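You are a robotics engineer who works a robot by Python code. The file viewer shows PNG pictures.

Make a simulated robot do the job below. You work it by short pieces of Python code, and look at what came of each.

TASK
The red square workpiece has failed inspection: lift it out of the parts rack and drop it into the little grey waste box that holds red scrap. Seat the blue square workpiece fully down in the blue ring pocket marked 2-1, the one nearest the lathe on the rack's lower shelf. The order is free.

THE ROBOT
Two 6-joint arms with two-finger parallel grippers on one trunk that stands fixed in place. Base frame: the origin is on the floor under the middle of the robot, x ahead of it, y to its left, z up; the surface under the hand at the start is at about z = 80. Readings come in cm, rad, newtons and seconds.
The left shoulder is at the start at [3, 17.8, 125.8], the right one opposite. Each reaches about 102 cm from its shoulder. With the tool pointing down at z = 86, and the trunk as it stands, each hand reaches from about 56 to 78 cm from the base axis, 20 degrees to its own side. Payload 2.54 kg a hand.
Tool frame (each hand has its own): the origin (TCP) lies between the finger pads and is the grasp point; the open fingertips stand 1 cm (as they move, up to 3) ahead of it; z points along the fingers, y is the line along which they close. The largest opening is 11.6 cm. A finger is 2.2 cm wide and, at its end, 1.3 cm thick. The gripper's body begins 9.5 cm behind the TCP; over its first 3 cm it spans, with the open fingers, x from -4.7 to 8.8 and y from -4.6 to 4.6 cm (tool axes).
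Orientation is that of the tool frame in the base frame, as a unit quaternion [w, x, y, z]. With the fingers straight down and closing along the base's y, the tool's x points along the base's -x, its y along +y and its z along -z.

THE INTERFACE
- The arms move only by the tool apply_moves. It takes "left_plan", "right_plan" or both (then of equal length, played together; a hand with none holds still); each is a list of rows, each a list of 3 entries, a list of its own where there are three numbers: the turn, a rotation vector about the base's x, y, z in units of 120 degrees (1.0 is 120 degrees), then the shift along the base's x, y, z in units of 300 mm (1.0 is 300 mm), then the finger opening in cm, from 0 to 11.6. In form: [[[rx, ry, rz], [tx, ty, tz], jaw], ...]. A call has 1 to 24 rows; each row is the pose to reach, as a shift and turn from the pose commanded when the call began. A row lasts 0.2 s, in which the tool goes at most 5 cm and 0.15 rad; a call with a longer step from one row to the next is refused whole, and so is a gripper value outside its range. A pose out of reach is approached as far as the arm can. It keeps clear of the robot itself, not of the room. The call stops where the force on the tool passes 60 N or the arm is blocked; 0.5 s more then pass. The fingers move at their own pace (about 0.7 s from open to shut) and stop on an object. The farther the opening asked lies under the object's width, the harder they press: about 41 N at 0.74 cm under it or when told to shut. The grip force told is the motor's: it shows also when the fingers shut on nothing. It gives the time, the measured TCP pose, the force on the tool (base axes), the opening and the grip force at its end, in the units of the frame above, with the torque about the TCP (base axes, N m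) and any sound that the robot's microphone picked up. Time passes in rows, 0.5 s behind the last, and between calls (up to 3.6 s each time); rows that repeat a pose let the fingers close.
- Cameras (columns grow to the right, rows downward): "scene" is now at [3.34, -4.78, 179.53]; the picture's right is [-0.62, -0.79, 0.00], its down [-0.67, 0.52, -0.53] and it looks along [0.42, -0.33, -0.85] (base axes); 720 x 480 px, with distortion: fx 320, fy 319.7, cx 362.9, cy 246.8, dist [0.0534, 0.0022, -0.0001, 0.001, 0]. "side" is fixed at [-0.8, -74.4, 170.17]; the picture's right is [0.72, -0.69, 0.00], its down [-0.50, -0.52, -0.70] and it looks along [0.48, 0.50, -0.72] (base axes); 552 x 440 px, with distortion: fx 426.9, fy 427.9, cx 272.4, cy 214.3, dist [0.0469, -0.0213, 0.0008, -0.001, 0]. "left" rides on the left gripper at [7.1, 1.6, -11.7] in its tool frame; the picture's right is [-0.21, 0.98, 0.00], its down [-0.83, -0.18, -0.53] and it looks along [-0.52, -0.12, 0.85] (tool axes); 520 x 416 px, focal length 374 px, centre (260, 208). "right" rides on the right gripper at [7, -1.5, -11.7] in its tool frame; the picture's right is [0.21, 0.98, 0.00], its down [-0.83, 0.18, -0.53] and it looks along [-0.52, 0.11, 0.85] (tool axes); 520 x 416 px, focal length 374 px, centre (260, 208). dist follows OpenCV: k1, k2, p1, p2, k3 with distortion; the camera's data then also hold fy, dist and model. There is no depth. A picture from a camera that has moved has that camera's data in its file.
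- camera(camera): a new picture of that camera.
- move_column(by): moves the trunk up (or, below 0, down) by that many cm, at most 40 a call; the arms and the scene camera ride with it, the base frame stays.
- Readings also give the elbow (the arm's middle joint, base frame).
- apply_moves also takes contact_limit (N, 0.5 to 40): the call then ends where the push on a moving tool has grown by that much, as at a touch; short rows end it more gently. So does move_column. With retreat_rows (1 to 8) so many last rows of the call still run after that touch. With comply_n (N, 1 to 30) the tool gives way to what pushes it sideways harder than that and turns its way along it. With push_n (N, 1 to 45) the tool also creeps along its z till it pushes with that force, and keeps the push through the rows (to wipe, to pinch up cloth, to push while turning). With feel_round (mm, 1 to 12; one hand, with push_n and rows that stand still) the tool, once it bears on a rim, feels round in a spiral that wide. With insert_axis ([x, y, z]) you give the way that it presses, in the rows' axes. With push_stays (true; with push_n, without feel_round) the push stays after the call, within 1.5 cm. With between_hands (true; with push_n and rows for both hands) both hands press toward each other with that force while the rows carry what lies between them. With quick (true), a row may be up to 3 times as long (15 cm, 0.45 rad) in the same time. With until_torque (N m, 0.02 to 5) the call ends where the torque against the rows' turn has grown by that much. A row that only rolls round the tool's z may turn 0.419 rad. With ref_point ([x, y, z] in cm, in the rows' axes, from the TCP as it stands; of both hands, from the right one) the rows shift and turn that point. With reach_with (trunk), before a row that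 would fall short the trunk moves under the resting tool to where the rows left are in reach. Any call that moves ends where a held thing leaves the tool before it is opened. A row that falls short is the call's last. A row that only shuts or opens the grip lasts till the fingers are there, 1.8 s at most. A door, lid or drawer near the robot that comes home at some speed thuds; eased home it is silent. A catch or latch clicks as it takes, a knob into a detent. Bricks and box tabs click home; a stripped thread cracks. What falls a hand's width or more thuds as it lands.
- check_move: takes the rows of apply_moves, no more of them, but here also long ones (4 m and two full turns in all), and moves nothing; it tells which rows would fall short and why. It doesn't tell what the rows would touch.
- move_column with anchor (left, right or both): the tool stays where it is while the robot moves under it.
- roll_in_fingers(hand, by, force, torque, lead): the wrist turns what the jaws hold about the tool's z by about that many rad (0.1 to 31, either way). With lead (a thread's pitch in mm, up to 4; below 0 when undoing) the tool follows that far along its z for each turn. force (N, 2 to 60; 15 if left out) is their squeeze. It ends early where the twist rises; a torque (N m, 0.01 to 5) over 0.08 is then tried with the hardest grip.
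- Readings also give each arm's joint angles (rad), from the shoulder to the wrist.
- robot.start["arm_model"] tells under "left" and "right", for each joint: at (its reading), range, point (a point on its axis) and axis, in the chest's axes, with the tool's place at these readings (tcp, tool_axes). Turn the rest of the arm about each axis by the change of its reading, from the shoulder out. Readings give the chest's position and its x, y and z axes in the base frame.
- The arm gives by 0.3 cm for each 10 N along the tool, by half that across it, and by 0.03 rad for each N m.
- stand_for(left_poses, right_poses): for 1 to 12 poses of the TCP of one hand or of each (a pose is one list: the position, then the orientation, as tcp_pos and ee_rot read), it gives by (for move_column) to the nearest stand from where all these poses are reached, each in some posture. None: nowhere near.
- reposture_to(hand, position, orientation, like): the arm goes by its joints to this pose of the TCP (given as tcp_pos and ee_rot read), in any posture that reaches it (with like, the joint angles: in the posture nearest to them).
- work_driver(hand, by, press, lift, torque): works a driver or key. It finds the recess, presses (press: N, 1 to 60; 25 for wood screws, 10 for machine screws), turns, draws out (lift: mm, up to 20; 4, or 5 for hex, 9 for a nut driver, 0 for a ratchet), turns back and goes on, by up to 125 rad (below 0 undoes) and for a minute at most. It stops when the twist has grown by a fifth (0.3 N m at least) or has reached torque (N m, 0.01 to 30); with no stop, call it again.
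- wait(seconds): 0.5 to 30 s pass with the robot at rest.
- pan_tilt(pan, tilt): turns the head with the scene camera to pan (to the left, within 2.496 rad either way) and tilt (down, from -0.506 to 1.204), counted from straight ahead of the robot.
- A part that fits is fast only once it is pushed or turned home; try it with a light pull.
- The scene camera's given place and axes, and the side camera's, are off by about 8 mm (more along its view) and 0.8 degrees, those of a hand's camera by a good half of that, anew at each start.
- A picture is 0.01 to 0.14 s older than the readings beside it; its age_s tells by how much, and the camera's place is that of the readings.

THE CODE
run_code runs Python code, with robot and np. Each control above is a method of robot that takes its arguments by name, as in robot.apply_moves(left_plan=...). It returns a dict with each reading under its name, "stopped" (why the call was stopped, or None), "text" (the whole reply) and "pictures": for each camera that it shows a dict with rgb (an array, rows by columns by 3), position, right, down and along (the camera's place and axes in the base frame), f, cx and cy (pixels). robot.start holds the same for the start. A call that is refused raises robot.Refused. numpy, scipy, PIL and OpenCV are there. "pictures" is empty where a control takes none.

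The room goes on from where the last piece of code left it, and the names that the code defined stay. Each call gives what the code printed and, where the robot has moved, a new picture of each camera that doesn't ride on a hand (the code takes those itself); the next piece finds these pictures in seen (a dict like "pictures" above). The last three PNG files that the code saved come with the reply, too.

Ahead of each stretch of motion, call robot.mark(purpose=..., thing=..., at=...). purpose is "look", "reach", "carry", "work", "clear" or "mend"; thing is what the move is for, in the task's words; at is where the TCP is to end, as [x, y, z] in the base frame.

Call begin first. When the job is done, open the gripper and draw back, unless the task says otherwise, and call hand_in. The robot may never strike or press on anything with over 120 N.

Request:
begin()

```text
The code runs in /workdir/runs/start0.
time_s: 0.0
left_tcp_pos: [59.47, -5.15, 129.82]
left_ee_rot: [0.0, -0.001, 1.0, 0.0]
left_wrist_force: [0.1, 0.2, -0.1]
left_moment: [0.02, 0.0, -0.01]
left_opening: 11.57
left_grasp_force: 0.1
left_joint angles: [-0.387, 0.531, 0.0, 1.623, 0.0, 1.569, 0.387]
left_elbow: [19.39, 11.22, 156.2]
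right_tcp_pos: [37.6, -36.4, 130.31]
right_ee_rot: [-0.001, 0.001, 1.0, 0.001]
right_wrist_force: [-0.2, -0.5, 0.2]
right_moment: [0.0, -0.03, -0.03]
right_opening: 11.61
right_grasp_force: 0.0
right_joint angles: [0.494, -0.089, 0.0, 1.758, 0.0, 1.569, -0.494]
right_elbow: [0.08, -16.36, 160.79]
trunk travel left (down, up): [-30.6, 23.4]
chest position: [0.29, -0.09, 125.68]
chest axes: [[1.0, 0.0, -0.0025], [0.0, 1.0, 0.001], [0.0025, -0.001, 1.0]]
head pan, tilt: [-0.663, 1.007]
at 0 s; pictures: scene, side
```

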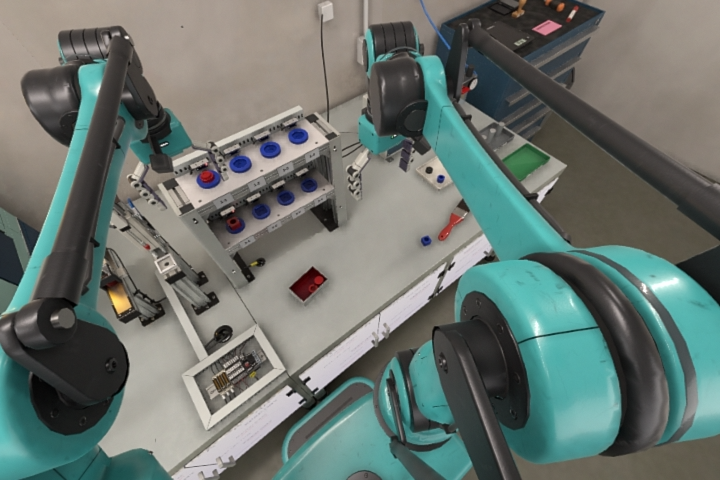

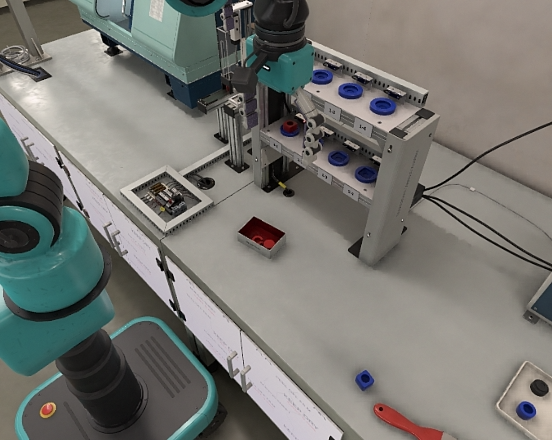

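```python
from PIL import Image
import cv2, json
print(robot.start.keys())
P0=robot.start['pictures']
for k,p in P0.items():
    print(k,{a:b for a,b in p.items() if a!='rgb'})
def crop(p,box,s,name):
    im=Image.fromarray(p['rgb'] if isinstance(p,dict) else p).crop(box)
    im=im.resize((int(im.width*s),int(im.height*s)),Image.BICUBIC); im.save(name)
crop(P0['scene'],(150,90,370,320),4.5,'a.png')
L=robot.camera(camera='left'); R=robot.camera(camera='right')
print(L['text']); 
l0=L['pictures']['left']; r0=R['pictures']['right']
crop(l0,(0,0,520,416),2,'b.png');crop(r0,(0,0,520,416),2,'c.png')
print(robot.start['arm_model'])
```

```text
dict_keys(['stopped', 'text', 'time_s', 'left_tcp_pos', 'left_ee_rot', 'left_wrist_force', 'left_moment', 'left_opening', 'left_grasp_force', 'left_joint angles', 'left_elbow', 'right_tcp_pos', 'right_ee_rot', 'right_wrist_force', 'right_moment', 'right_opening', 'right_grasp_force', 'right_joint angles', 'right_elbow', 'trunk travel left (down, up)', 'chest position', 'chest axes', 'head pan, tilt', 'pictures', 'arm_model'])
scene {'position': array([  3.34,  -4.78, 179.53]), 'right': array([-6.152e-01, -7.884e-01,  7.000e-04]), 'down': array([-0.668 ,  0.5207, -0.5316]), 'along': array([ 0.4187, -0.3275, -0.847 ]), 'f': 320.0, 'cx': 362.9, 'cy': 246.8, 'fy': 319.7, 'dist': array([ 0.0534,  0.0022, -0.0001,  0.001 ,  0.    ]), 'model': 'radial', 'age_s': 0.05}
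right {'position': array([ 30.57, -38.  , 142.12]), 'right': array([-2.152e-01,  9.765e-01, -3.000e-04]), 'down': array([0.8265, 0.1823, 0.5327]), 'along': array([ 0.5203,  0.1144, -0.8463]), 'f': 373.9, 'cx': 260.0, 'cy': 208.0, 'age_s': 0.029}
left {'position': array([ 52.26,  -3.64, 141.48]), 'right': array([ 2.148e-01,  9.767e-01, -7.000e-04]), 'down': array([ 0.8262, -0.1814,  0.5334]), 'along': array([ 0.5208, -0.1151, -0.8458]), 'f': 373.9, 'cx': 260.0, 'cy': 208.0, 'age_s': 0.026}
side {'position': array([ -0.8 , -74.4 , 170.17]), 'right': array([ 0.723 , -0.6909,  0.    ]), 'down': array([-0.4966, -0.5197, -0.6951]), 'along': array([ 0.4802,  0.5026, -0.7189]), 'f': 426.9, 'cx': 272.4, 'cy': 214.3, 'fy': 427.9, 'dist': array([ 0.0469, -0.0213,  0.0008, -0.001 ,  0.    ]), 'model': 'radial', 'age_s': 0.051}
taken
{'left': {'at': [-0.38711, 0.5311, 0.0, 1.62333, -0.00052, 1.56923, 0.38711], 'range': [[-2.25147, 2.25147], [-0.90757, 1.46608], [0.0, 0.0], [0.48869, 2.9147], [-2.86234, 2.86234], [-2.00713, 2.00713], [-3.00197, 3.00197]], 'point': [[2.73, 17.93, -16.26], [2.69, 17.94, 0.12], [7.64, 15.92, 9.28], [19.2, 11.21, 30.66], [49.38, -1.1, 29.03], [58.64, -4.87, 29.06], [58.67, -4.88, 22.56]], 'axis': [[-0.0025, 0.001, 1.0], [0.0, 0.0, 0.0], [0.0, 0.0, 0.0], [0.0, 0.0, 0.0], [-0.926, 0.3776, -0.0027], [0.3776, 0.926, 0.0005], [-0.0041, 0.0011, 1.0]], 'slides': [False, False, False, False, False, False, False], 'tcp': [58.74, -4.9, 4.56], 'tool_axes': [[-1.0, 0.0001, -0.0041], [0.0, 1.0, -0.0011], [0.0041, -0.0011, -1.0]]}, 'right': {'at': [0.49463, -0.08866, 0.0, 1.75702, 0.00052, 1.5694, -0.49445], 'range': [[-2.25147, 2.25147], [-0.90757, 1.46608], [0.0, 0.0], [0.48869, 2.9147], [-2.86234, 2.86234], [-2.00713, 2.00713], [-3.00197, 3.00197]], 'point': [[2.73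, -17.7, -16.22], [2.69, -17.68, 0.16], [1.83, -17.23, 10.72], [-0.16, -16.16, 35.37], [28.09, -31.39, 29.41], [36.89, -36.14, 29.44], [36.92, -36.14, 22.94]], 'axis': [[0.0025, -0.001, -1.0], [0.0, 0.0, 0.0], [0.0, 0.0, 0.0], [0.0, 0.0, 0.0], [0.8802, -0.4746, 0.0027], [0.4746, 0.8802, 0.0009], [0.004, -0.0012, -1.0]], 'slides': [False, False, False, False, False, False, False], 'tcp': [36.99, -36.17, 4.94], 'tool_axes': [[-1.0, 0.0001, -0.004], [0.0001, 1.0, -0.0012], [0.004, -0.0012, -1.0]]}}
at 0 s; pictures: a.png, b.png, c.png
```

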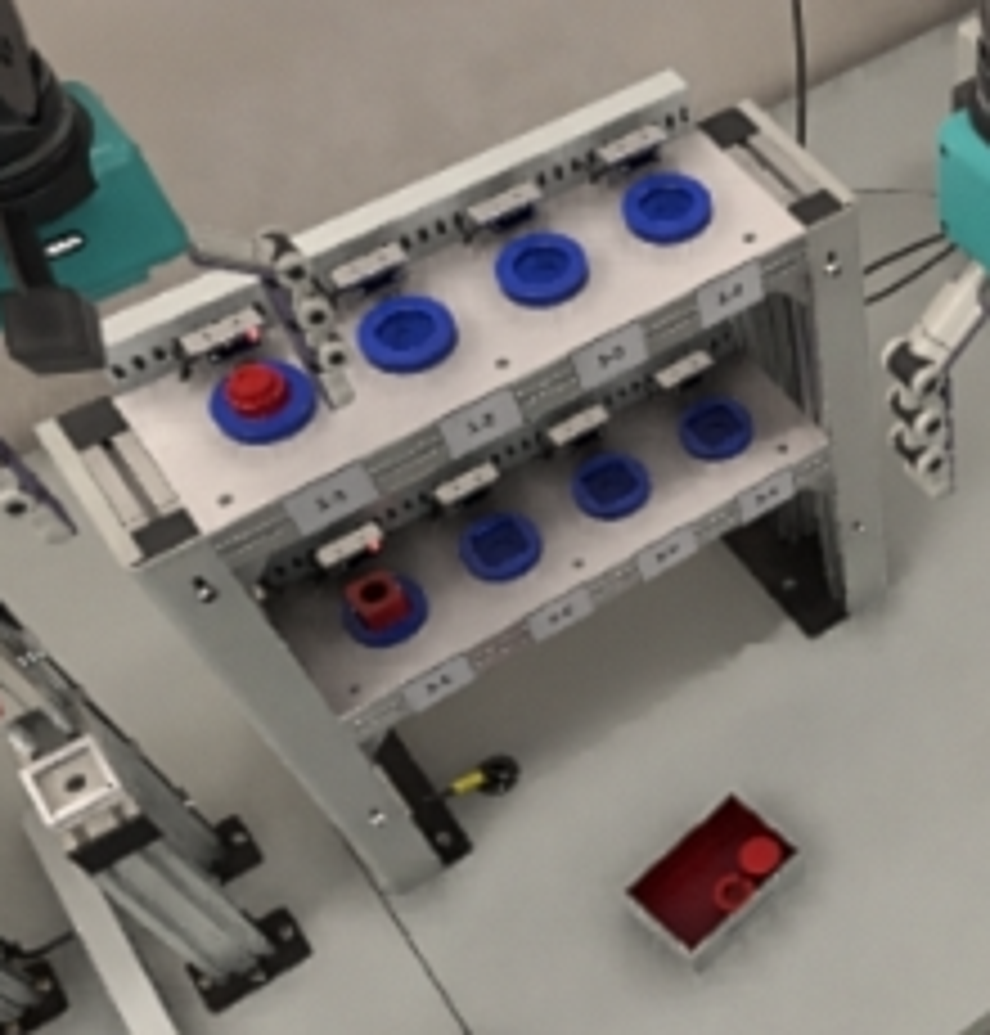

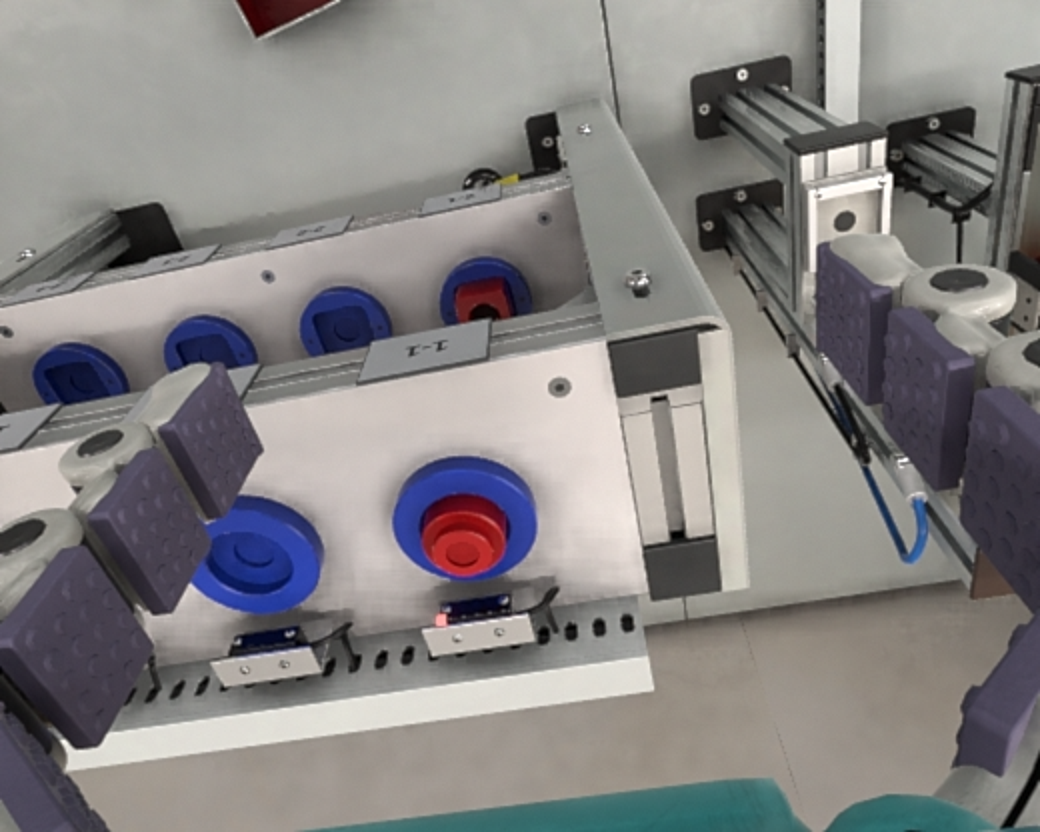

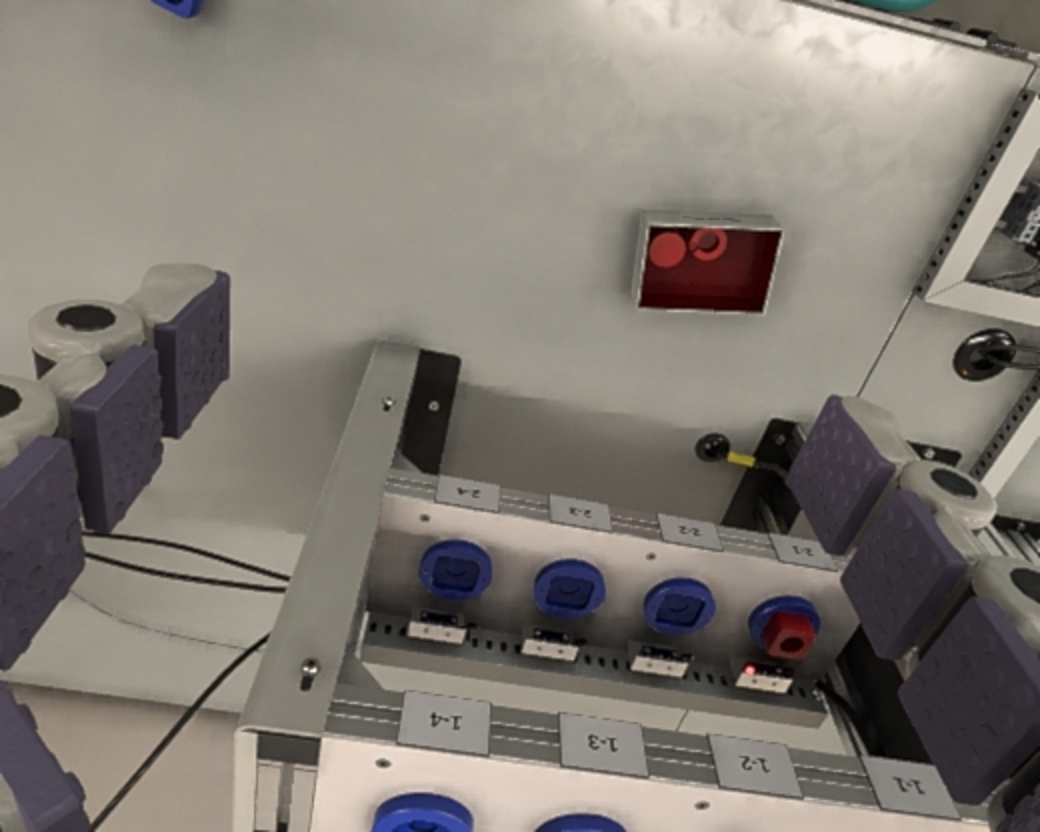

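```python
from scipy.spatial.transform import Rotation as Rot
from scipy.optimize import least_squares
from PIL import ImageDraw
np.set_printoptions(precision=3,suppress=True)
def KD(p):
    K=np.array([[p['f'],0,p['cx']],[0,p.get('fy',p['f']),p['cy']],[0,0,1.]])
    D=np.array(p.get('dist',np.zeros(5)),float)
    return K,D
def RR(p): return np.array([p['right'],p['down'],p['along']])
def ray(p,uv):
    K,D=KD(p)
    x=cv2.undistortPoints(np.array([[uv]],float),K,D)[0,0]
    d=RR(p).T@np.array([x[0],x[1],1.]); return np.array(p['position'],float),d/np.linalg.norm(d)
def proj(p,X):
    K,D=KD(p); X=np.atleast_2d(np.array(X,float))
    Xc=(X-p['position'])@RR(p).T
    return cv2.projectPoints(Xc,np.zeros(3),np.zeros(3),K,D)[0][:,0]
def onz(p,uv,z):
    o,d=ray(p,uv); return o+d*(z-o[2])/d[2]
def tri(obs):
    A=np.zeros((3,3));b=np.zeros(3)
    for p,uv in obs:
        o,d=ray(p,uv);M=np.eye(3)-np.outer(d,d);A+=M;b+=M@o
    X=np.linalg.solve(A,b)
    return X,[np.round(proj(p,X)[0]-uv,1) for p,uv in obs]
def gcrop(p,box,s,name=None,step=10,pts=None):
    rgb=p['rgb'] if isinstance(p,dict) else p
    im=Image.fromarray(rgb).crop(box)
    im=im.resize((int(im.width*s),int(im.height*s)),Image.BICUBIC)
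    d=ImageDraw.Draw(im)
    for u in range((box[0]//step+1)*step,box[2],step):
        x=(u-box[0]+.5)*s; d.line([(x,0),(x,8)],fill='yellow'); d.text((x+2,8),str(u),fill='yellow')
        for v in range((box[1]//step+1)*step,box[3],step):
            y=(v-box[1]+.5)*s; d.ellipse([x-1,y-1,x+1,y+1],fill='lime')
    for v in range((box[1]//step+1)*step,box[3],step):
        y=(v-box[1]+.5)*s; d.line([(0,y),(8,y)],fill='yellow'); d.text((10,y-5),str(v),fill='yellow')
    if pts is not None:
        for u,v in pts:
            x=(u-box[0]+.5)*s;y=(v-box[1]+.5)*s
            d.line([(x-4,y),(x+4,y)],fill='cyan');d.line([(x,y-4),(x,y+4)],fill='cyan')
    if name: im.save(name)
    return im
S0=P0['scene'];D0=P0['side']
gcrop(D0,(230,30,450,280),4.5,'a.png')
gcrop(D0,(330,340,552,440),5,'b.png')
gcrop(S0,(390,130,560,270),6,'c.png')
```

```text
at 0 s; pictures: a.png, b.png, c.png
```

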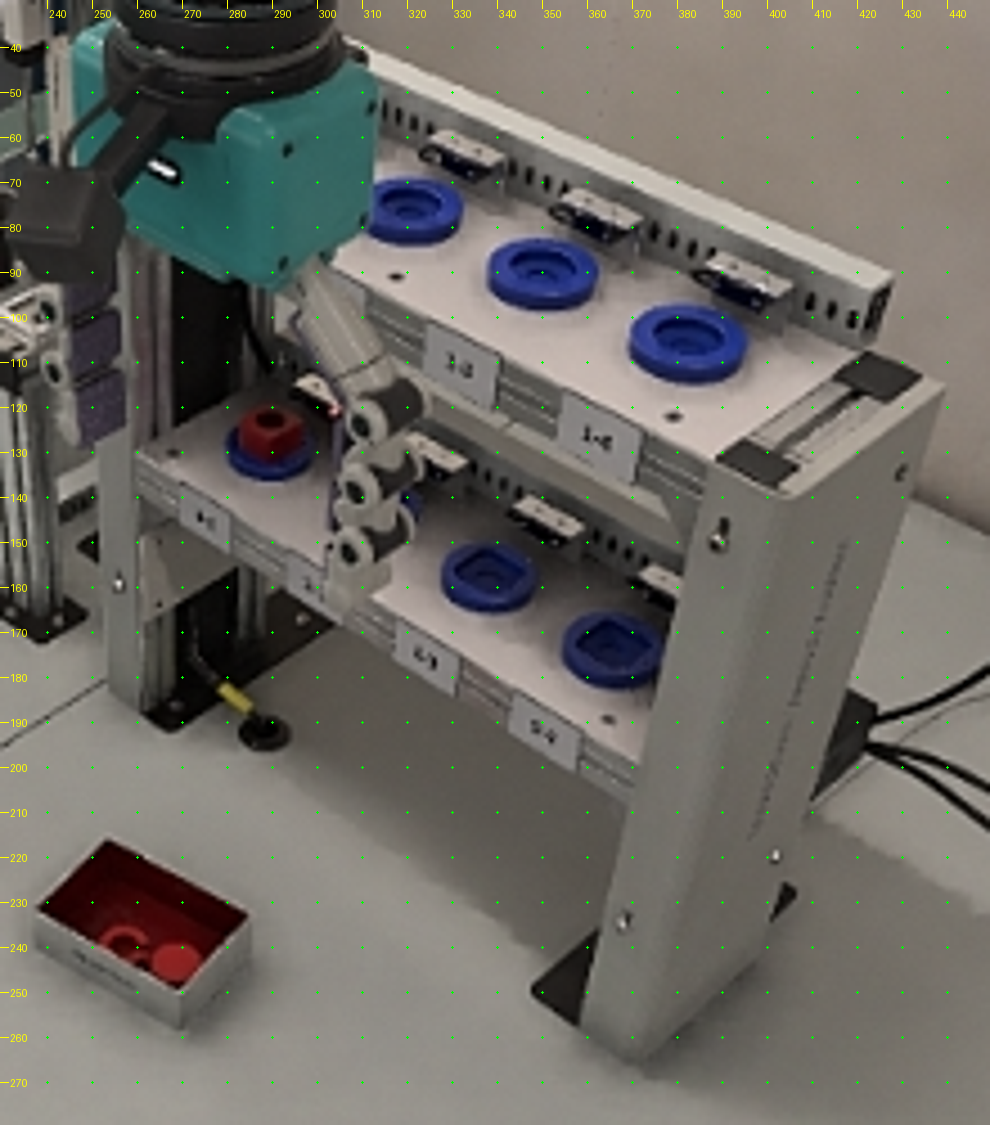

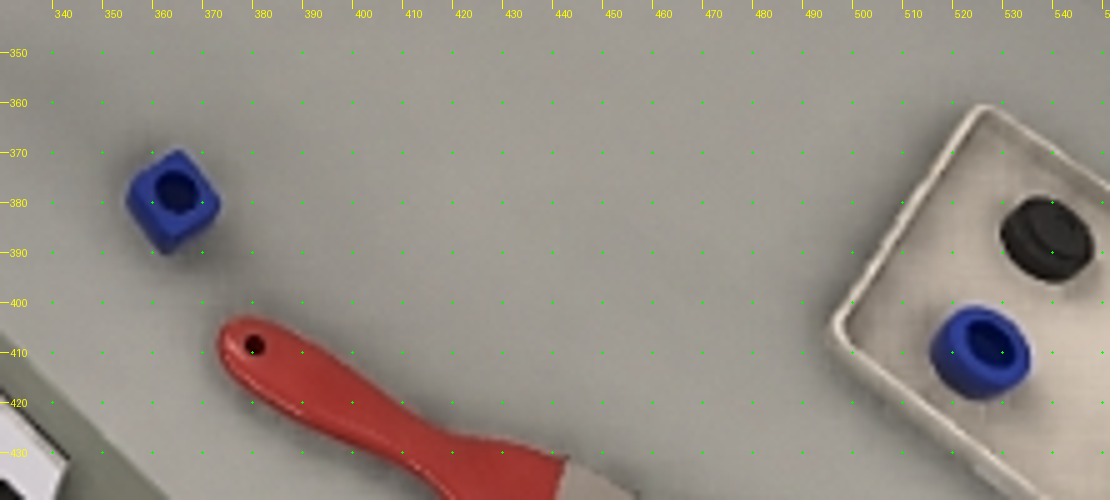

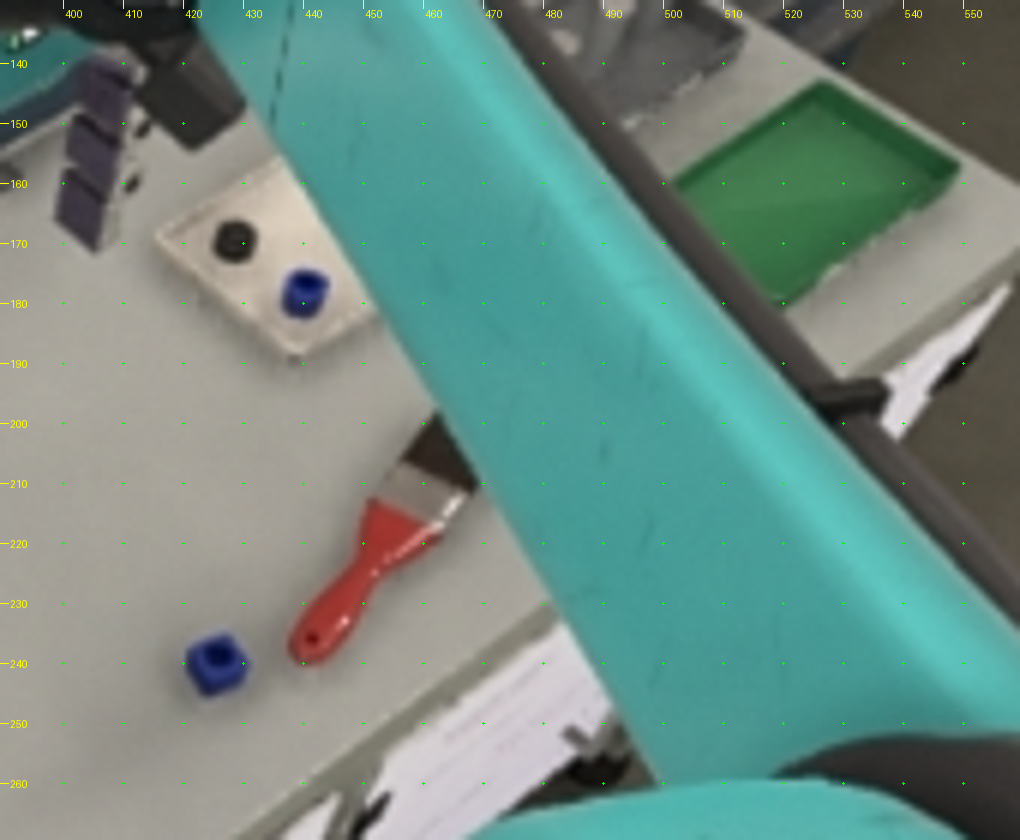

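```python
gcrop(S0,(150,100,355,315),5.2,'a.png')
gcrop(r0,(170,160,440,416),4.2,'b.png')
gcrop(l0,(110,30,390,340),3.8,'c.png')
```

```text
at 0 s; pictures: a.png, b.png, c.png
```

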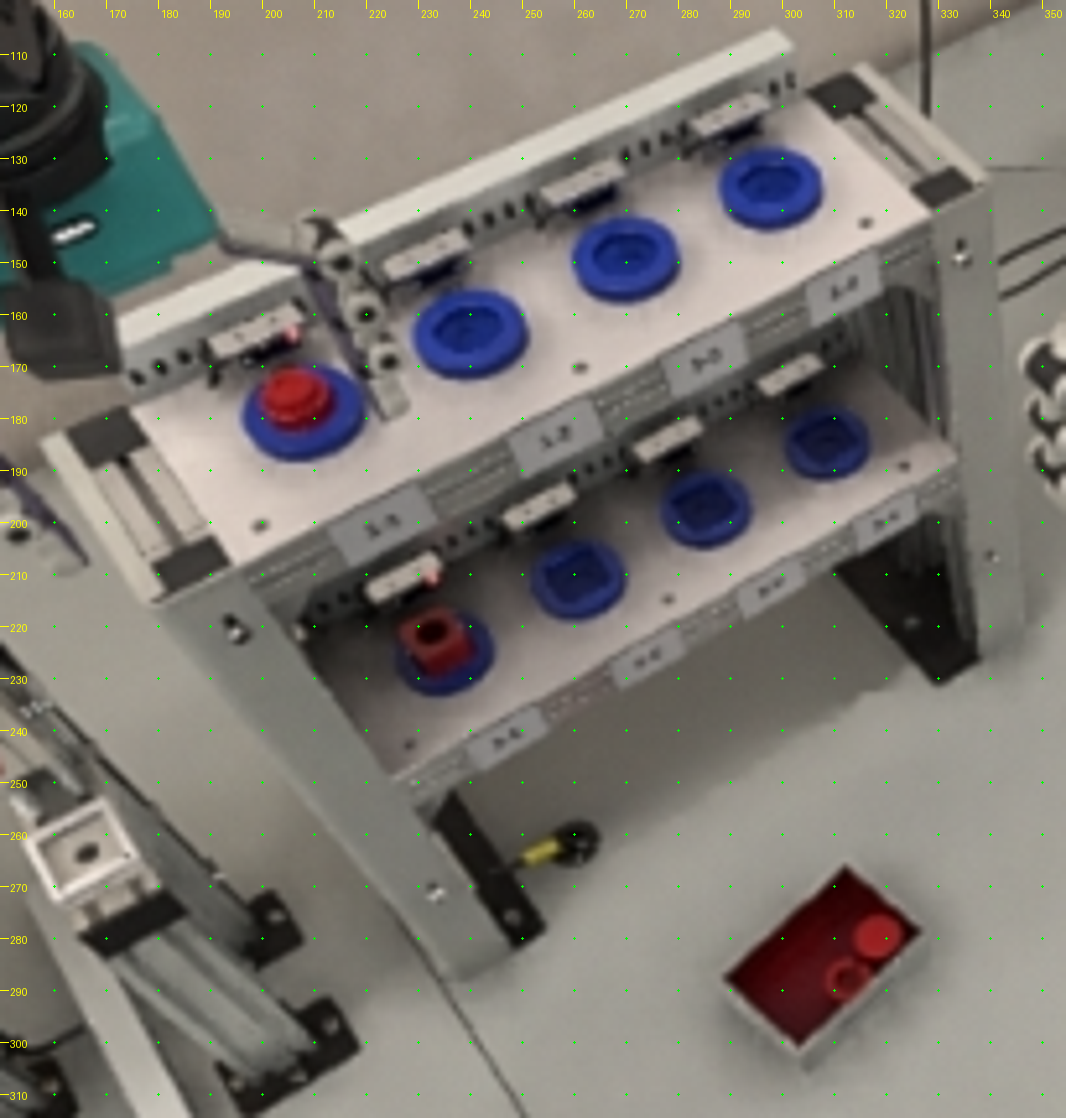

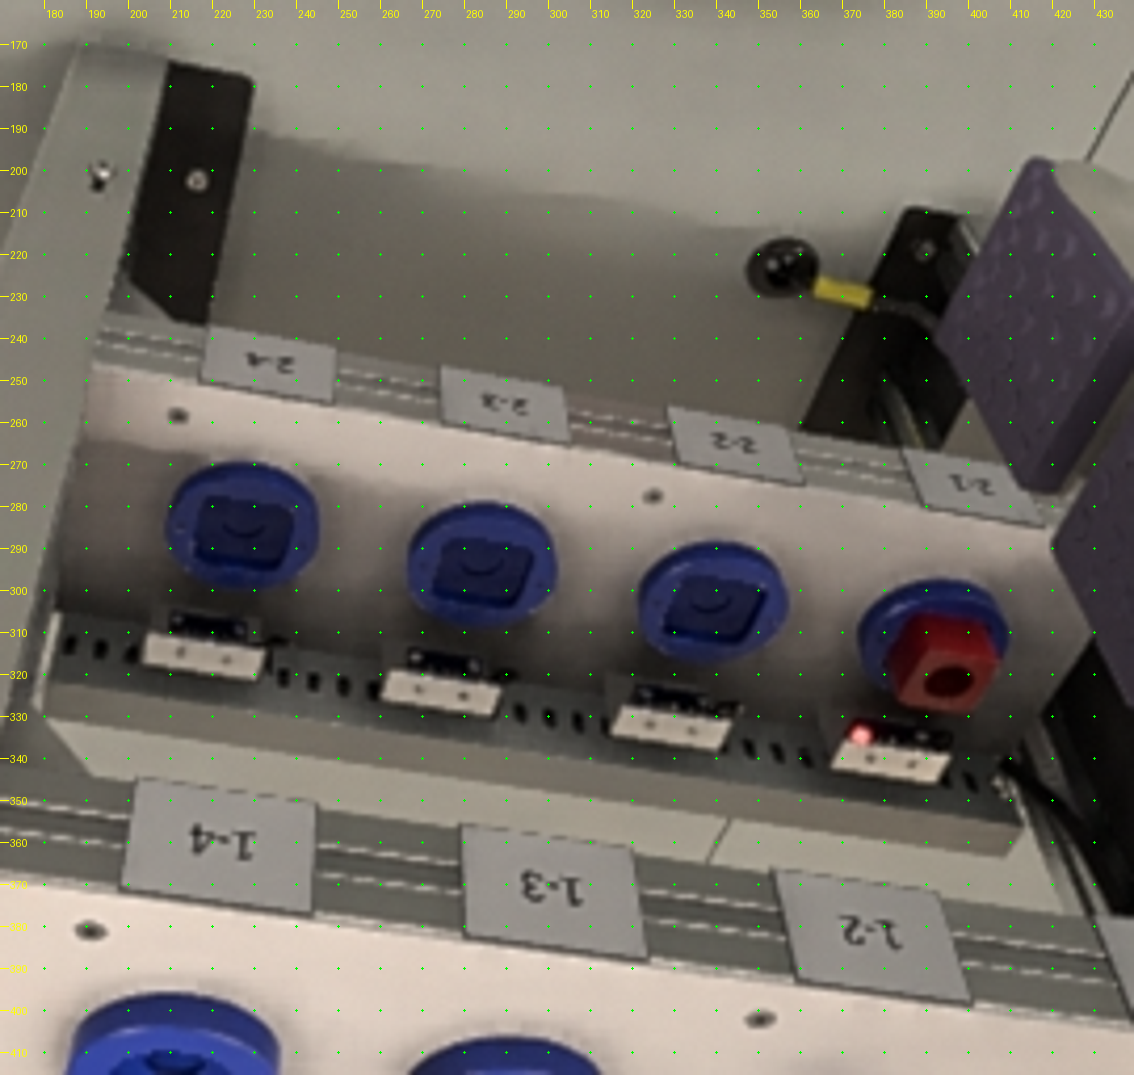

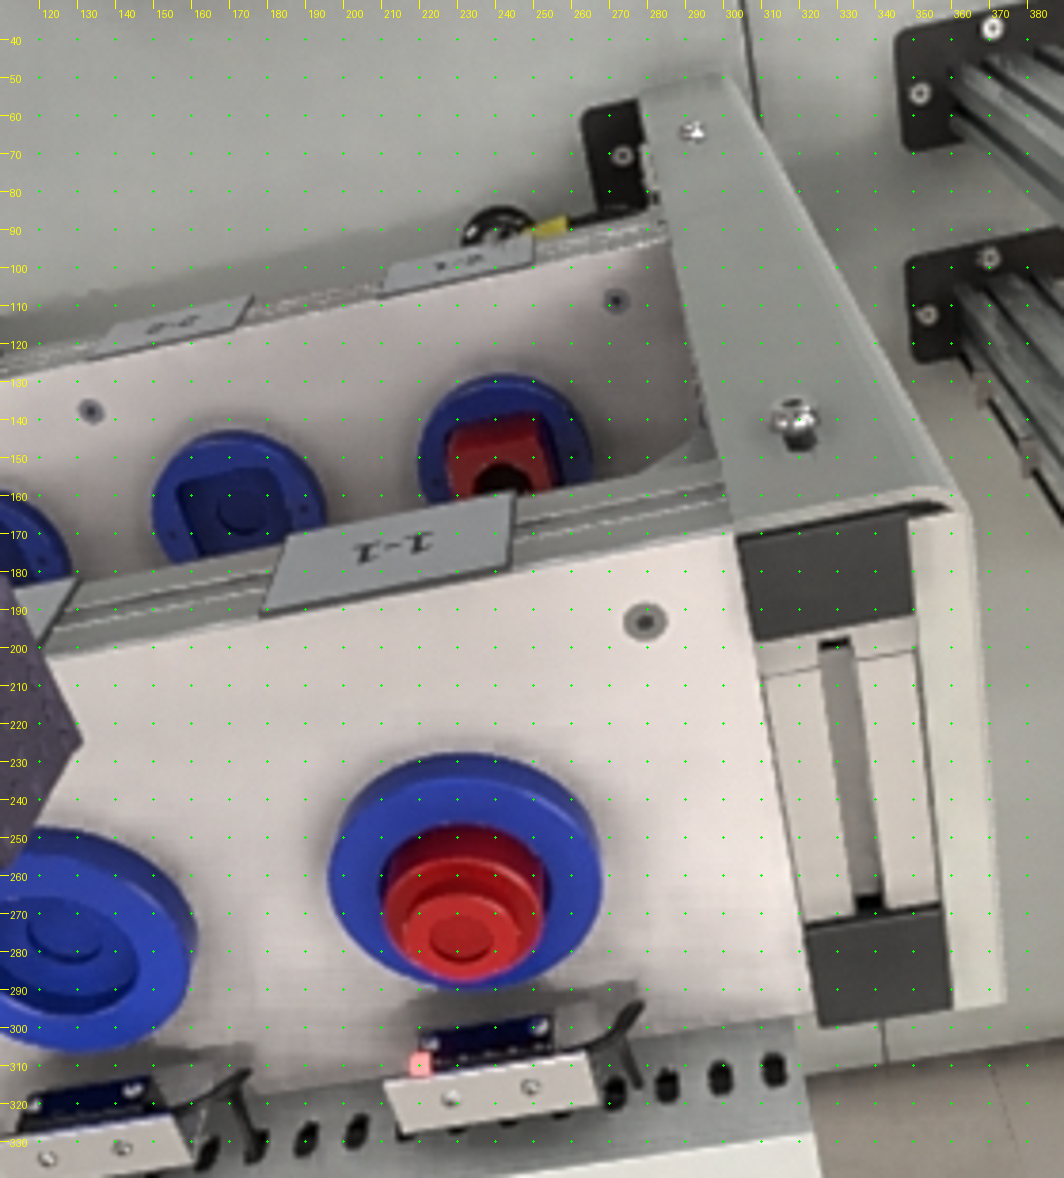

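```python
cams={'S':S0,'D':D0,'r0':r0,'l0':l0}
obs={
'tL':{'S':(199.7,200.5),'l0':(279.2,192.9)},
'tM':{'S':(261.0,170.3),'r0':(350.5,402.1),'D':(317.5,91.1)},
'tR':{'S':(316.0,142.4),'r0':(190.9,380.9),'D':(379.3,121.9)},
'lL':{'S':(228.2,242.8),'l0':(271.6,108.4),'D':(267.9,130.2)},
'lM':{'S':(278.0,214.7),'r0':(325.0,277.6),'l0':(133.4,137.7)},
'lR':{'S':(323.3,189.1),'r0':(211.9,258.3),'D':(364.6,189.5)},
'fL':{'S':(248.0,275.8),'r0':(389.7,218.8),'l0':(273.4,70.3),'D':(268.6,186.4)},
'fR':{'S':(324.9,219.1),'r0':(216.4,202.4)},
'red':{'S':(232.6,220.8),'r0':(395.0,321.2),'D':(289.5,122.8)},
'bLt':{'S':(194.5,220.3),'l0':(318.7,140.0)},
'bLl':{'S':(233.2,271.0),'l0':(291.9,64.0),'D':(255.9,159.3)},
'bRt':{'S':(334.3,148.7),'r0':(154.5,333.5),'D':(388.8,149.7)},
'bRl':{'S':(340.1,206.4),'r0':(193.5,200.9),'D':(367.9,234.2)},
'boxFL':{'S':(288.7,287.6),'D':(253.5,215.9),'r0':(382.5,156)},
'boxFR':{'S':(312,265.7),'D':(284.8,232.8),'r0':(318.5,153.3)},
'boxNR':{'S':(326.6,278.5),'D':(269.5,249.5),'r0':(324,111.7)},
'boxNL':{'S':(303.2,301.0),'D':(237.5,231.3),'r0':(391,114.7)},
'blue':{'S':(425.8,238.7),'D':(364.7,377.7)},
'brush':{'S':(441.5,235.8),'D':(380.3,408.5)},
'bround':{'S':(440.7,176.3),'D':(527.3,407.5)},
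}
for k,o in obs.items():
    print(k,*tri([(cams[c],uv) for c,uv in o.items()]))
def adj(p,x):
    # x: rotvec (camera axes), shift (camera axes)
    q=dict(p);Rm=RR(p)
    q['position']=np.array(p['position'])+Rm.T@x[3:6]
    Rn=Rot.from_rotvec(x[:3]).as_matrix()@Rm
    q['right'],q['down'],q['along']=Rn
    return q
def BA(cams,obs,extra=None,px=0.5):
    groups=['S','D','r','l']; names=list(obs)
    X0=np.array([tri([(cams[c],uv) for c,uv in obs[k].items()])[0] for k in names])
    def f(v):
        G={g:v[6*i:6*i+6] for i,g in enumerate(groups)};X=dict(zip(names,v[24:].reshape(-1,3)))
        C={c:adj(p,G[c[0]]) for c,p in cams.items()};r=[]
        for k in names:
            for c,uv in obs[k].items(): r+=list((proj(C[c],X[k])[0]-uv)/px)
        for g in groups:
            s=1 if g in 'SD' else .55
            r+=list(G[g][:3]/(np.radians(.5)*s))+list(G[g][3:]/(np.array([.45,.45,.7])*s))
        if extra: r+=extra(X,C,G)
        return np.array(r)
    s=least_squares(f,np.r_[np.zeros(24),X0.ravel()],loss='soft_l1',f_scale=2)
    v=s.x;cov=np.linalg.pinv(s.jac.T@s.jac);sd=np.sqrt(np.diag(cov))
    G={g:v[6*i:6*i+6] for i,g in enumerate(groups)};X=dict(zip(names,v[24:].reshape(-1,3)))
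    print('cost',s.cost,len(s.fun)-len(v))
    return G,X,dict(zip(names,sd[24:].reshape(-1,3)))
G,X,SD=BA(cams,obs)
for g in G: print(g,np.degrees(G[g][:3]),G[g][3:])
for k in X: print(k,X[k],SD[k])
```

```text
tL [ 62.057  -4.955 124.497] [array([-0.7,  0.5]), array([-3.3,  1.3])]
tM [ 64.528 -20.868 121.475] [array([1.3, 2.5]), array([4.5, 9.4]), array([1.9, 1.6])]
tR [ 64.427 -37.133 121.63 ] [array([1.2, 3. ]), array([ 0.5, 10.8]), array([1.1, 1.3])]
lL [ 63.914  -5.118 104.444] [array([0.5, 1.4]), array([-0.8,  1.5]), array([ 0.4, -0.9])]
lM [ 64.699 -20.96  102.829] [array([1.1, 3.2]), array([0.7, 3.7]), array([-2.5,  4.9])]
lR [ 63.997 -37.152 104.082] [array([1.6, 2.3]), array([0.3, 6.3]), array([0.5, 0.2])]
fL [64.784 -4.612 82.998] [array([1., 2.]), array([2.1, 4.2]), array([-1.5, -0.1]), array([1.2, 0.6])]
fR [ 67.829 -38.021  84.017] [array([1.5, 1.8]), array([-0.1,  4.7])]
red [ 68.086  -9.459 106.176] [array([1.7, 2.2]), array([4.2, 6.7]), array([1.8, 1.4])]
bLt [ 61.051  -2.003 120.995] [array([ 0.4, -0.2]), array([ 1.6, -0.2])]
bLl [62.296 -1.949 93.847] [array([0.6, 1.4]), array([-0.2,  0.3]), array([ 0.9, -1.1])]
bRt [ 62.549 -41.503 118.389] [array([1.4, 3.2]), array([-0.5,  9.9]), array([1. , 0.5])]
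bRl [ 62.001 -41.513  94.136] [array([1.7, 2.5]), array([-0.8,  5.6]), array([ 0.2, -0.5])]
boxFL [ 51.164 -12.918  86.488] [array([1.3, 1.2]), array([ 0.8, -0.1]), array([1.2, 2.4])]
boxFR [ 53.095 -23.091  86.442] [array([1.7, 1.4]), array([ 1. , -0.3]), array([1.6, 3.3])]
boxNR [ 46.379 -24.291  86.303] [array([1.7, 1.3]), array([ 0.9, -0.3]), array([1.6, 3.4])]
boxNL [ 44.49  -14.158  86.392] [array([1.5, 1.2]), array([ 1.1, -0.1]), array([1.9, 2.8])]
blue [ 38.521 -60.756  85.047] [array([0.7, 1.2]), array([ 1.7, -1.8])]
brush [ 36.221 -66.395  84.406] [array([0.8, 1.2]), array([ 1.8, -1.9])]
bround [ 56.034 -85.403  85.966] [array([0.6, 1.4]), array([ 2.2, -2.2])]
cost 12.117343914237514 50
S [ 0.785 -0.226 -0.112] [-0.024  0.166  0.492]
D [ 0.632 -0.171 -0.361] [0.158 0.202 0.2  ]
r [0.108 0.195 0.202] [ 0.06  -0.156  0.059]
l [-0.048 -0.115  0.106] [ 0.028  0.24  -0.381]
tL [ 64.761  -5.012 120.16 ] [0.448 0.232 0.595]
tM [ 64.808 -20.966 120.207] [0.355 0.228 0.382]
tR [ 64.838 -37.363 120.233] [0.37  0.239 0.378]
lL [ 64.711  -5.023 101.845] [0.363 0.262 0.548]
lM [ 64.701 -20.99  101.876] [0.353 0.244 0.474]
lR [ 64.765 -37.404 101.88 ] [0.39  0.268 0.517]
fL [65.414 -4.294 80.434] [0.419 0.319 0.751]
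fR [ 68.937 -38.339  80.685] [0.652 0.336 1.047]
red [ 68.691  -9.289 104.277] [0.417 0.28  0.527]
bLt [ 62.739  -1.713 117.449] [0.376 0.248 0.555]
bLl [62.942 -1.693 90.974] [0.377 0.302 0.656]
bRt [ 63.028 -41.819 116.83 ] [0.359 0.255 0.394]
bRl [ 62.814 -41.873  91.362] [0.395 0.302 0.603]
boxFL [ 51.711 -12.429  83.733] [0.354 0.307 0.696]
boxFR [ 53.73  -22.929  83.48 ] [0.353 0.282 0.679]
boxNR [ 46.742 -24.178  83.44 ] [0.317 0.278 0.66 ]
boxNL [ 44.797 -13.754  83.681] [0.31  0.289 0.653]
blue [ 38.317 -61.35   82.251] [0.361 0.399 0.698]
brush [ 35.957 -67.092  81.55 ] [0.368 0.434 0.723]
bround [ 56.195 -86.665  82.783] [0.546 0.596 0.845]
at 0 s; pictures: none, as the robot has not moved
```

```python
C={c:adj(p,G[c[0]]) for c,p in cams.items()}
def onx(p,uv,x):
    o,d=ray(p,uv); return o+d*(x-o[0])/d[0]
def ony(p,uv,y):
    o,d=ray(p,uv); return o+d*(y-o[1])/d[1]
print('top shelf front-left corner',onz(C['l0'],(303.5,170.5),120.2))
print('top shelf front edge',onz(C['l0'],(150,197),120.2))
print('post cap',[onz(C['l0'],uv,120.2) for uv in [(303.5,170.5),(348.5,165.5),(350,190.5),(308,198.5),(322,272),(324.5,300)]])
print('low shelf front edge',onz(C['l0'],(285,94),101.85),onz(C['l0'],(190,111.5),101.85),onz(C['r0'],(260,256.5),101.85))
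for uv in [(202,344.5),(198,371),(244,377),(244.5,350),(260,357),(260,378.5)]: print('label/under',onx(C['r0'],uv,63.3))
for uv in [(302.5,169),(279,55),(299,150),(281,155),(296,143)]: print('post',onx(C['l0'],uv,63.2))
a=gcrop(r0,(315,280,420,350),10,'a.png',5)
b=gcrop(l0,(140,115,280,190),8,'b.png',5)
c1=gcrop(D0,(270,105,310,145),12,None,5);c2=gcrop(D0,(345,360,385,400),12,None,5);c3=gcrop(S0,(215,205,255,245),12,None,5);c4=gcrop(S0,(405,220,445,260),12,None,5)
def tile(ims,n,name):
    w=max(i.width for i in ims);h=max(i.height for i in ims)
    T=Image.new('RGB',(w*n,h*((len(ims)+n-1)//n)))
    for k,i in enumerate(ims): T.paste(i,(w*(k%n),h*(k//n)))
    T.save(name)
tile([c1,c2,c3,c4],2,'c.png')
```

```text
top shelf front-left corner [ 63.431  -3.16  120.2  ]
top shelf front edge [ 63.201 -13.576 120.2  ]
post cap [array([ 63.431,  -3.16 , 120.2  ]), array([ 63.691,  -0.287, 120.2  ]), array([ 65.558,  -0.353, 120.2  ]), array([ 65.579,  -3.182, 120.2  ]), array([ 72.333,  -3.086, 120.2  ]), array([ 75.377,  -3.267, 120.2  ])]
low shelf front edge [ 63.494  -3.329 101.85 ] [ 63.158 -13.781 101.85 ] [ 63.023 -30.954 101.85 ]
label/under [ 63.3   -36.901 117.107]
label/under [ 63.3   -36.874 120.11 ]
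label/under [ 63.3   -32.39  120.075]
label/under [ 63.3   -32.465 117.023]
label/under [ 63.3   -30.812 117.59 ]
label/under [ 63.3   -30.799 120.001]
post [ 63.2    -3.211 120.419]
post [63.2   -3.034 81.604]
post [ 63.2    -3.169 117.42 ]
post [ 63.2    -4.472 117.657]
post [ 63.2    -3.273 116.085]
at 0 s; pictures: a.png, b.png, c.png
```

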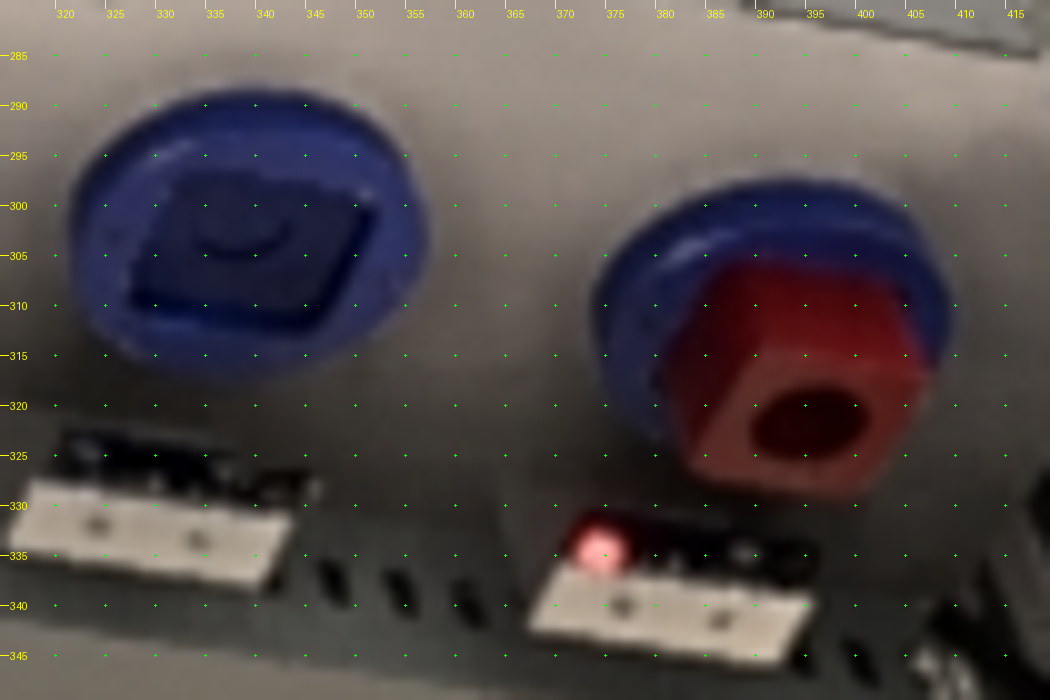

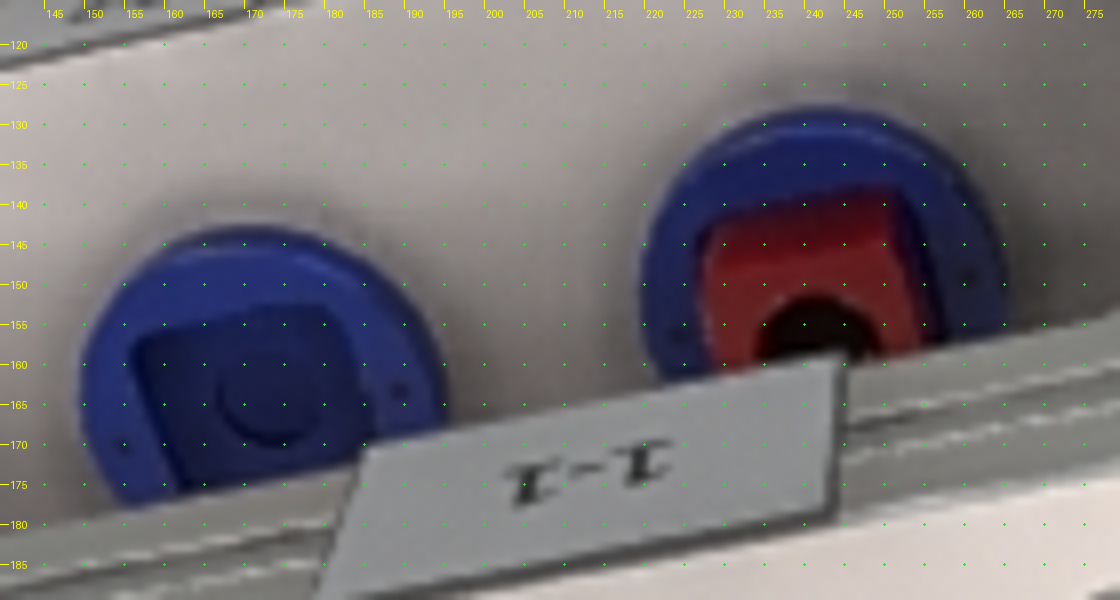

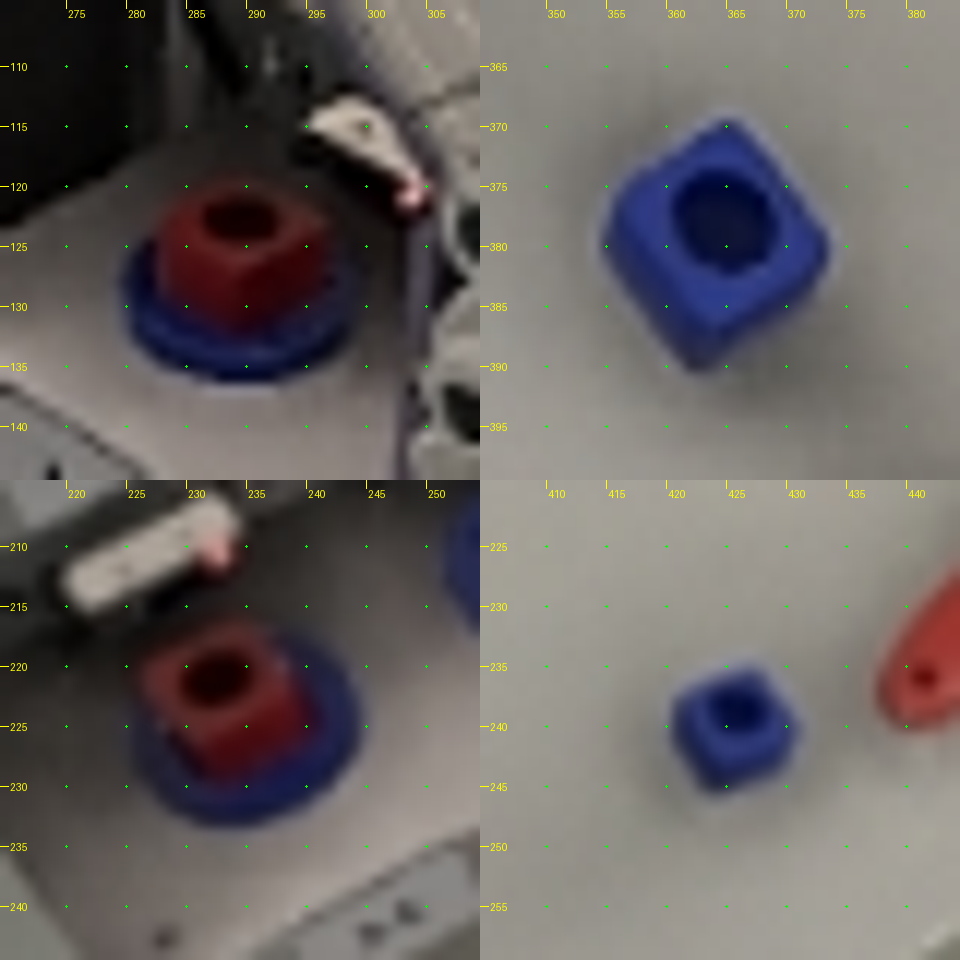

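```python
zt=X['red'][2]
print('red top r0',[onz(C['r0'],uv,zt) for uv in [(389.3,313.8),(408.5,316.5),(401,329.8),(382,327)]])
print('red top l0',[onz(C['l0'],uv,zt) for uv in [(226.5,149),(253,144.5),(255,158),(228.5,161)]])
for z in (102.4,102.6,102.8):
  print(z,'pocket2 r0',[onz(C['r0'],uv,z)[:2] for uv in [(332.5,295.7),(353,299),(346,313.5),(326.5,310.5)]])
  print(z,'pocket2 l0',[onz(C['l0'],uv,z)[:2] for uv in [(155.3,156.5),(183,151.3),(186.5,168),(161.5,176)]])
  print(z,'red base r0',[onz(C['r0'],uv,z)[:2] for uv in [(386,304.7),(404,307.3)]],'l0',[onz(C['l0'],uv,z)[:2] for uv in [(228,141.5),(251,137.5)]])
print('blue top D',[onz(C['D'],uv,82.4) for uv in [(365.3,368.8),(374.2,380),(364.3,386.7),(355.5,375.2)]])
print('sensor',tri([(C['r0'],(374.4,334.6)),(C['S'],(232.6,210.6)),(C['D'],(303.8,120.6))]))
print('sensor plate',tri([(C['r0'],(381.7,340.8)),(C['S'],(227.3,210.7))]))
print('ring dia',onz(C['l0'],(219.5,151),102.5),onz(C['l0'],(265.5,152),102.5))
# gripper look
gcrop(D0,(200,0,360,180),6,'a.png')
gcrop(S0,(330,10,470,210),5,'b.png')
gcrop(S0,(90,70,240,220),6,'c.png')
```

```text
red top r0 [array([ 67.373, -10.784, 104.277]), array([ 67.284,  -7.839, 104.277]), array([ 70.215,  -7.711, 104.277]), array([ 70.264, -10.719, 104.277])]
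red top l0 [array([ 67.282, -10.582, 104.277]), array([ 67.384,  -7.663, 104.277]), array([ 68.973,  -7.8  , 104.277]), array([ 68.705, -10.735, 104.277])]
102.4 pocket2 r0 [array([ 67.473, -19.061]), array([ 67.449, -15.896]), array([ 70.606, -15.866]), array([ 70.64 , -18.958])]
102.4 pocket2 l0 [array([ 67.19 , -19.169]), array([ 67.25, -15.85]), array([ 69.349, -16.124]), array([ 69.722, -19.35 ])]
102.4 red base r0 [array([ 67.487, -10.686]), array([67.406, -7.842])] l0 [array([ 67.191, -10.53 ]), array([67.276, -7.898])]
102.6 pocket2 r0 [array([ 67.286, -19.156]), array([ 67.262, -16.007]), array([ 70.404, -15.978]), array([ 70.437, -19.054])]
102.6 pocket2 l0 [array([ 67.114, -19.09 ]), array([ 67.175, -15.789]), array([ 69.262, -16.06 ]), array([ 69.634, -19.271])]
102.6 red base r0 [array([ 67.3  , -10.824]), array([67.22 , -7.994])] l0 [array([ 67.115, -10.495]), array([67.2  , -7.876])]
102.8 pocket2 r0 [array([ 67.099, -19.252]), array([ 67.076, -16.119]), array([ 70.201, -16.09 ]), array([ 70.234, -19.15 ])]
102.8 pocket2 l0 [array([ 67.039, -19.011]), array([ 67.099, -15.727]), array([ 69.176, -15.997]), array([ 69.546, -19.191])]
102.8 red base r0 [array([ 67.113, -10.962]), array([67.033, -8.146])] l0 [array([ 67.04, -10.46]), array([67.125, -7.855])]
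blue top D [array([ 39.83 , -60.318,  82.4  ]), array([ 39.267, -63.001,  82.4  ]), array([ 36.715, -62.428,  82.4  ]), array([ 37.289, -59.738,  82.4  ])]
sensor (array([ 72.325, -10.974, 104.097]), [array([0.4, 0.1]), array([-0. , -0.1]), array([0.1, 0.3])])
sensor plate (array([ 72.896,  -9.727, 104.481]), [array([ 0.1, -0.4]), array([-0.1, -0.2])])
ring dia [ 68.058 -11.752 102.5  ] [ 69.289  -6.665 102.5  ]
at 0 s; pictures: a.png, b.png, c.png
```

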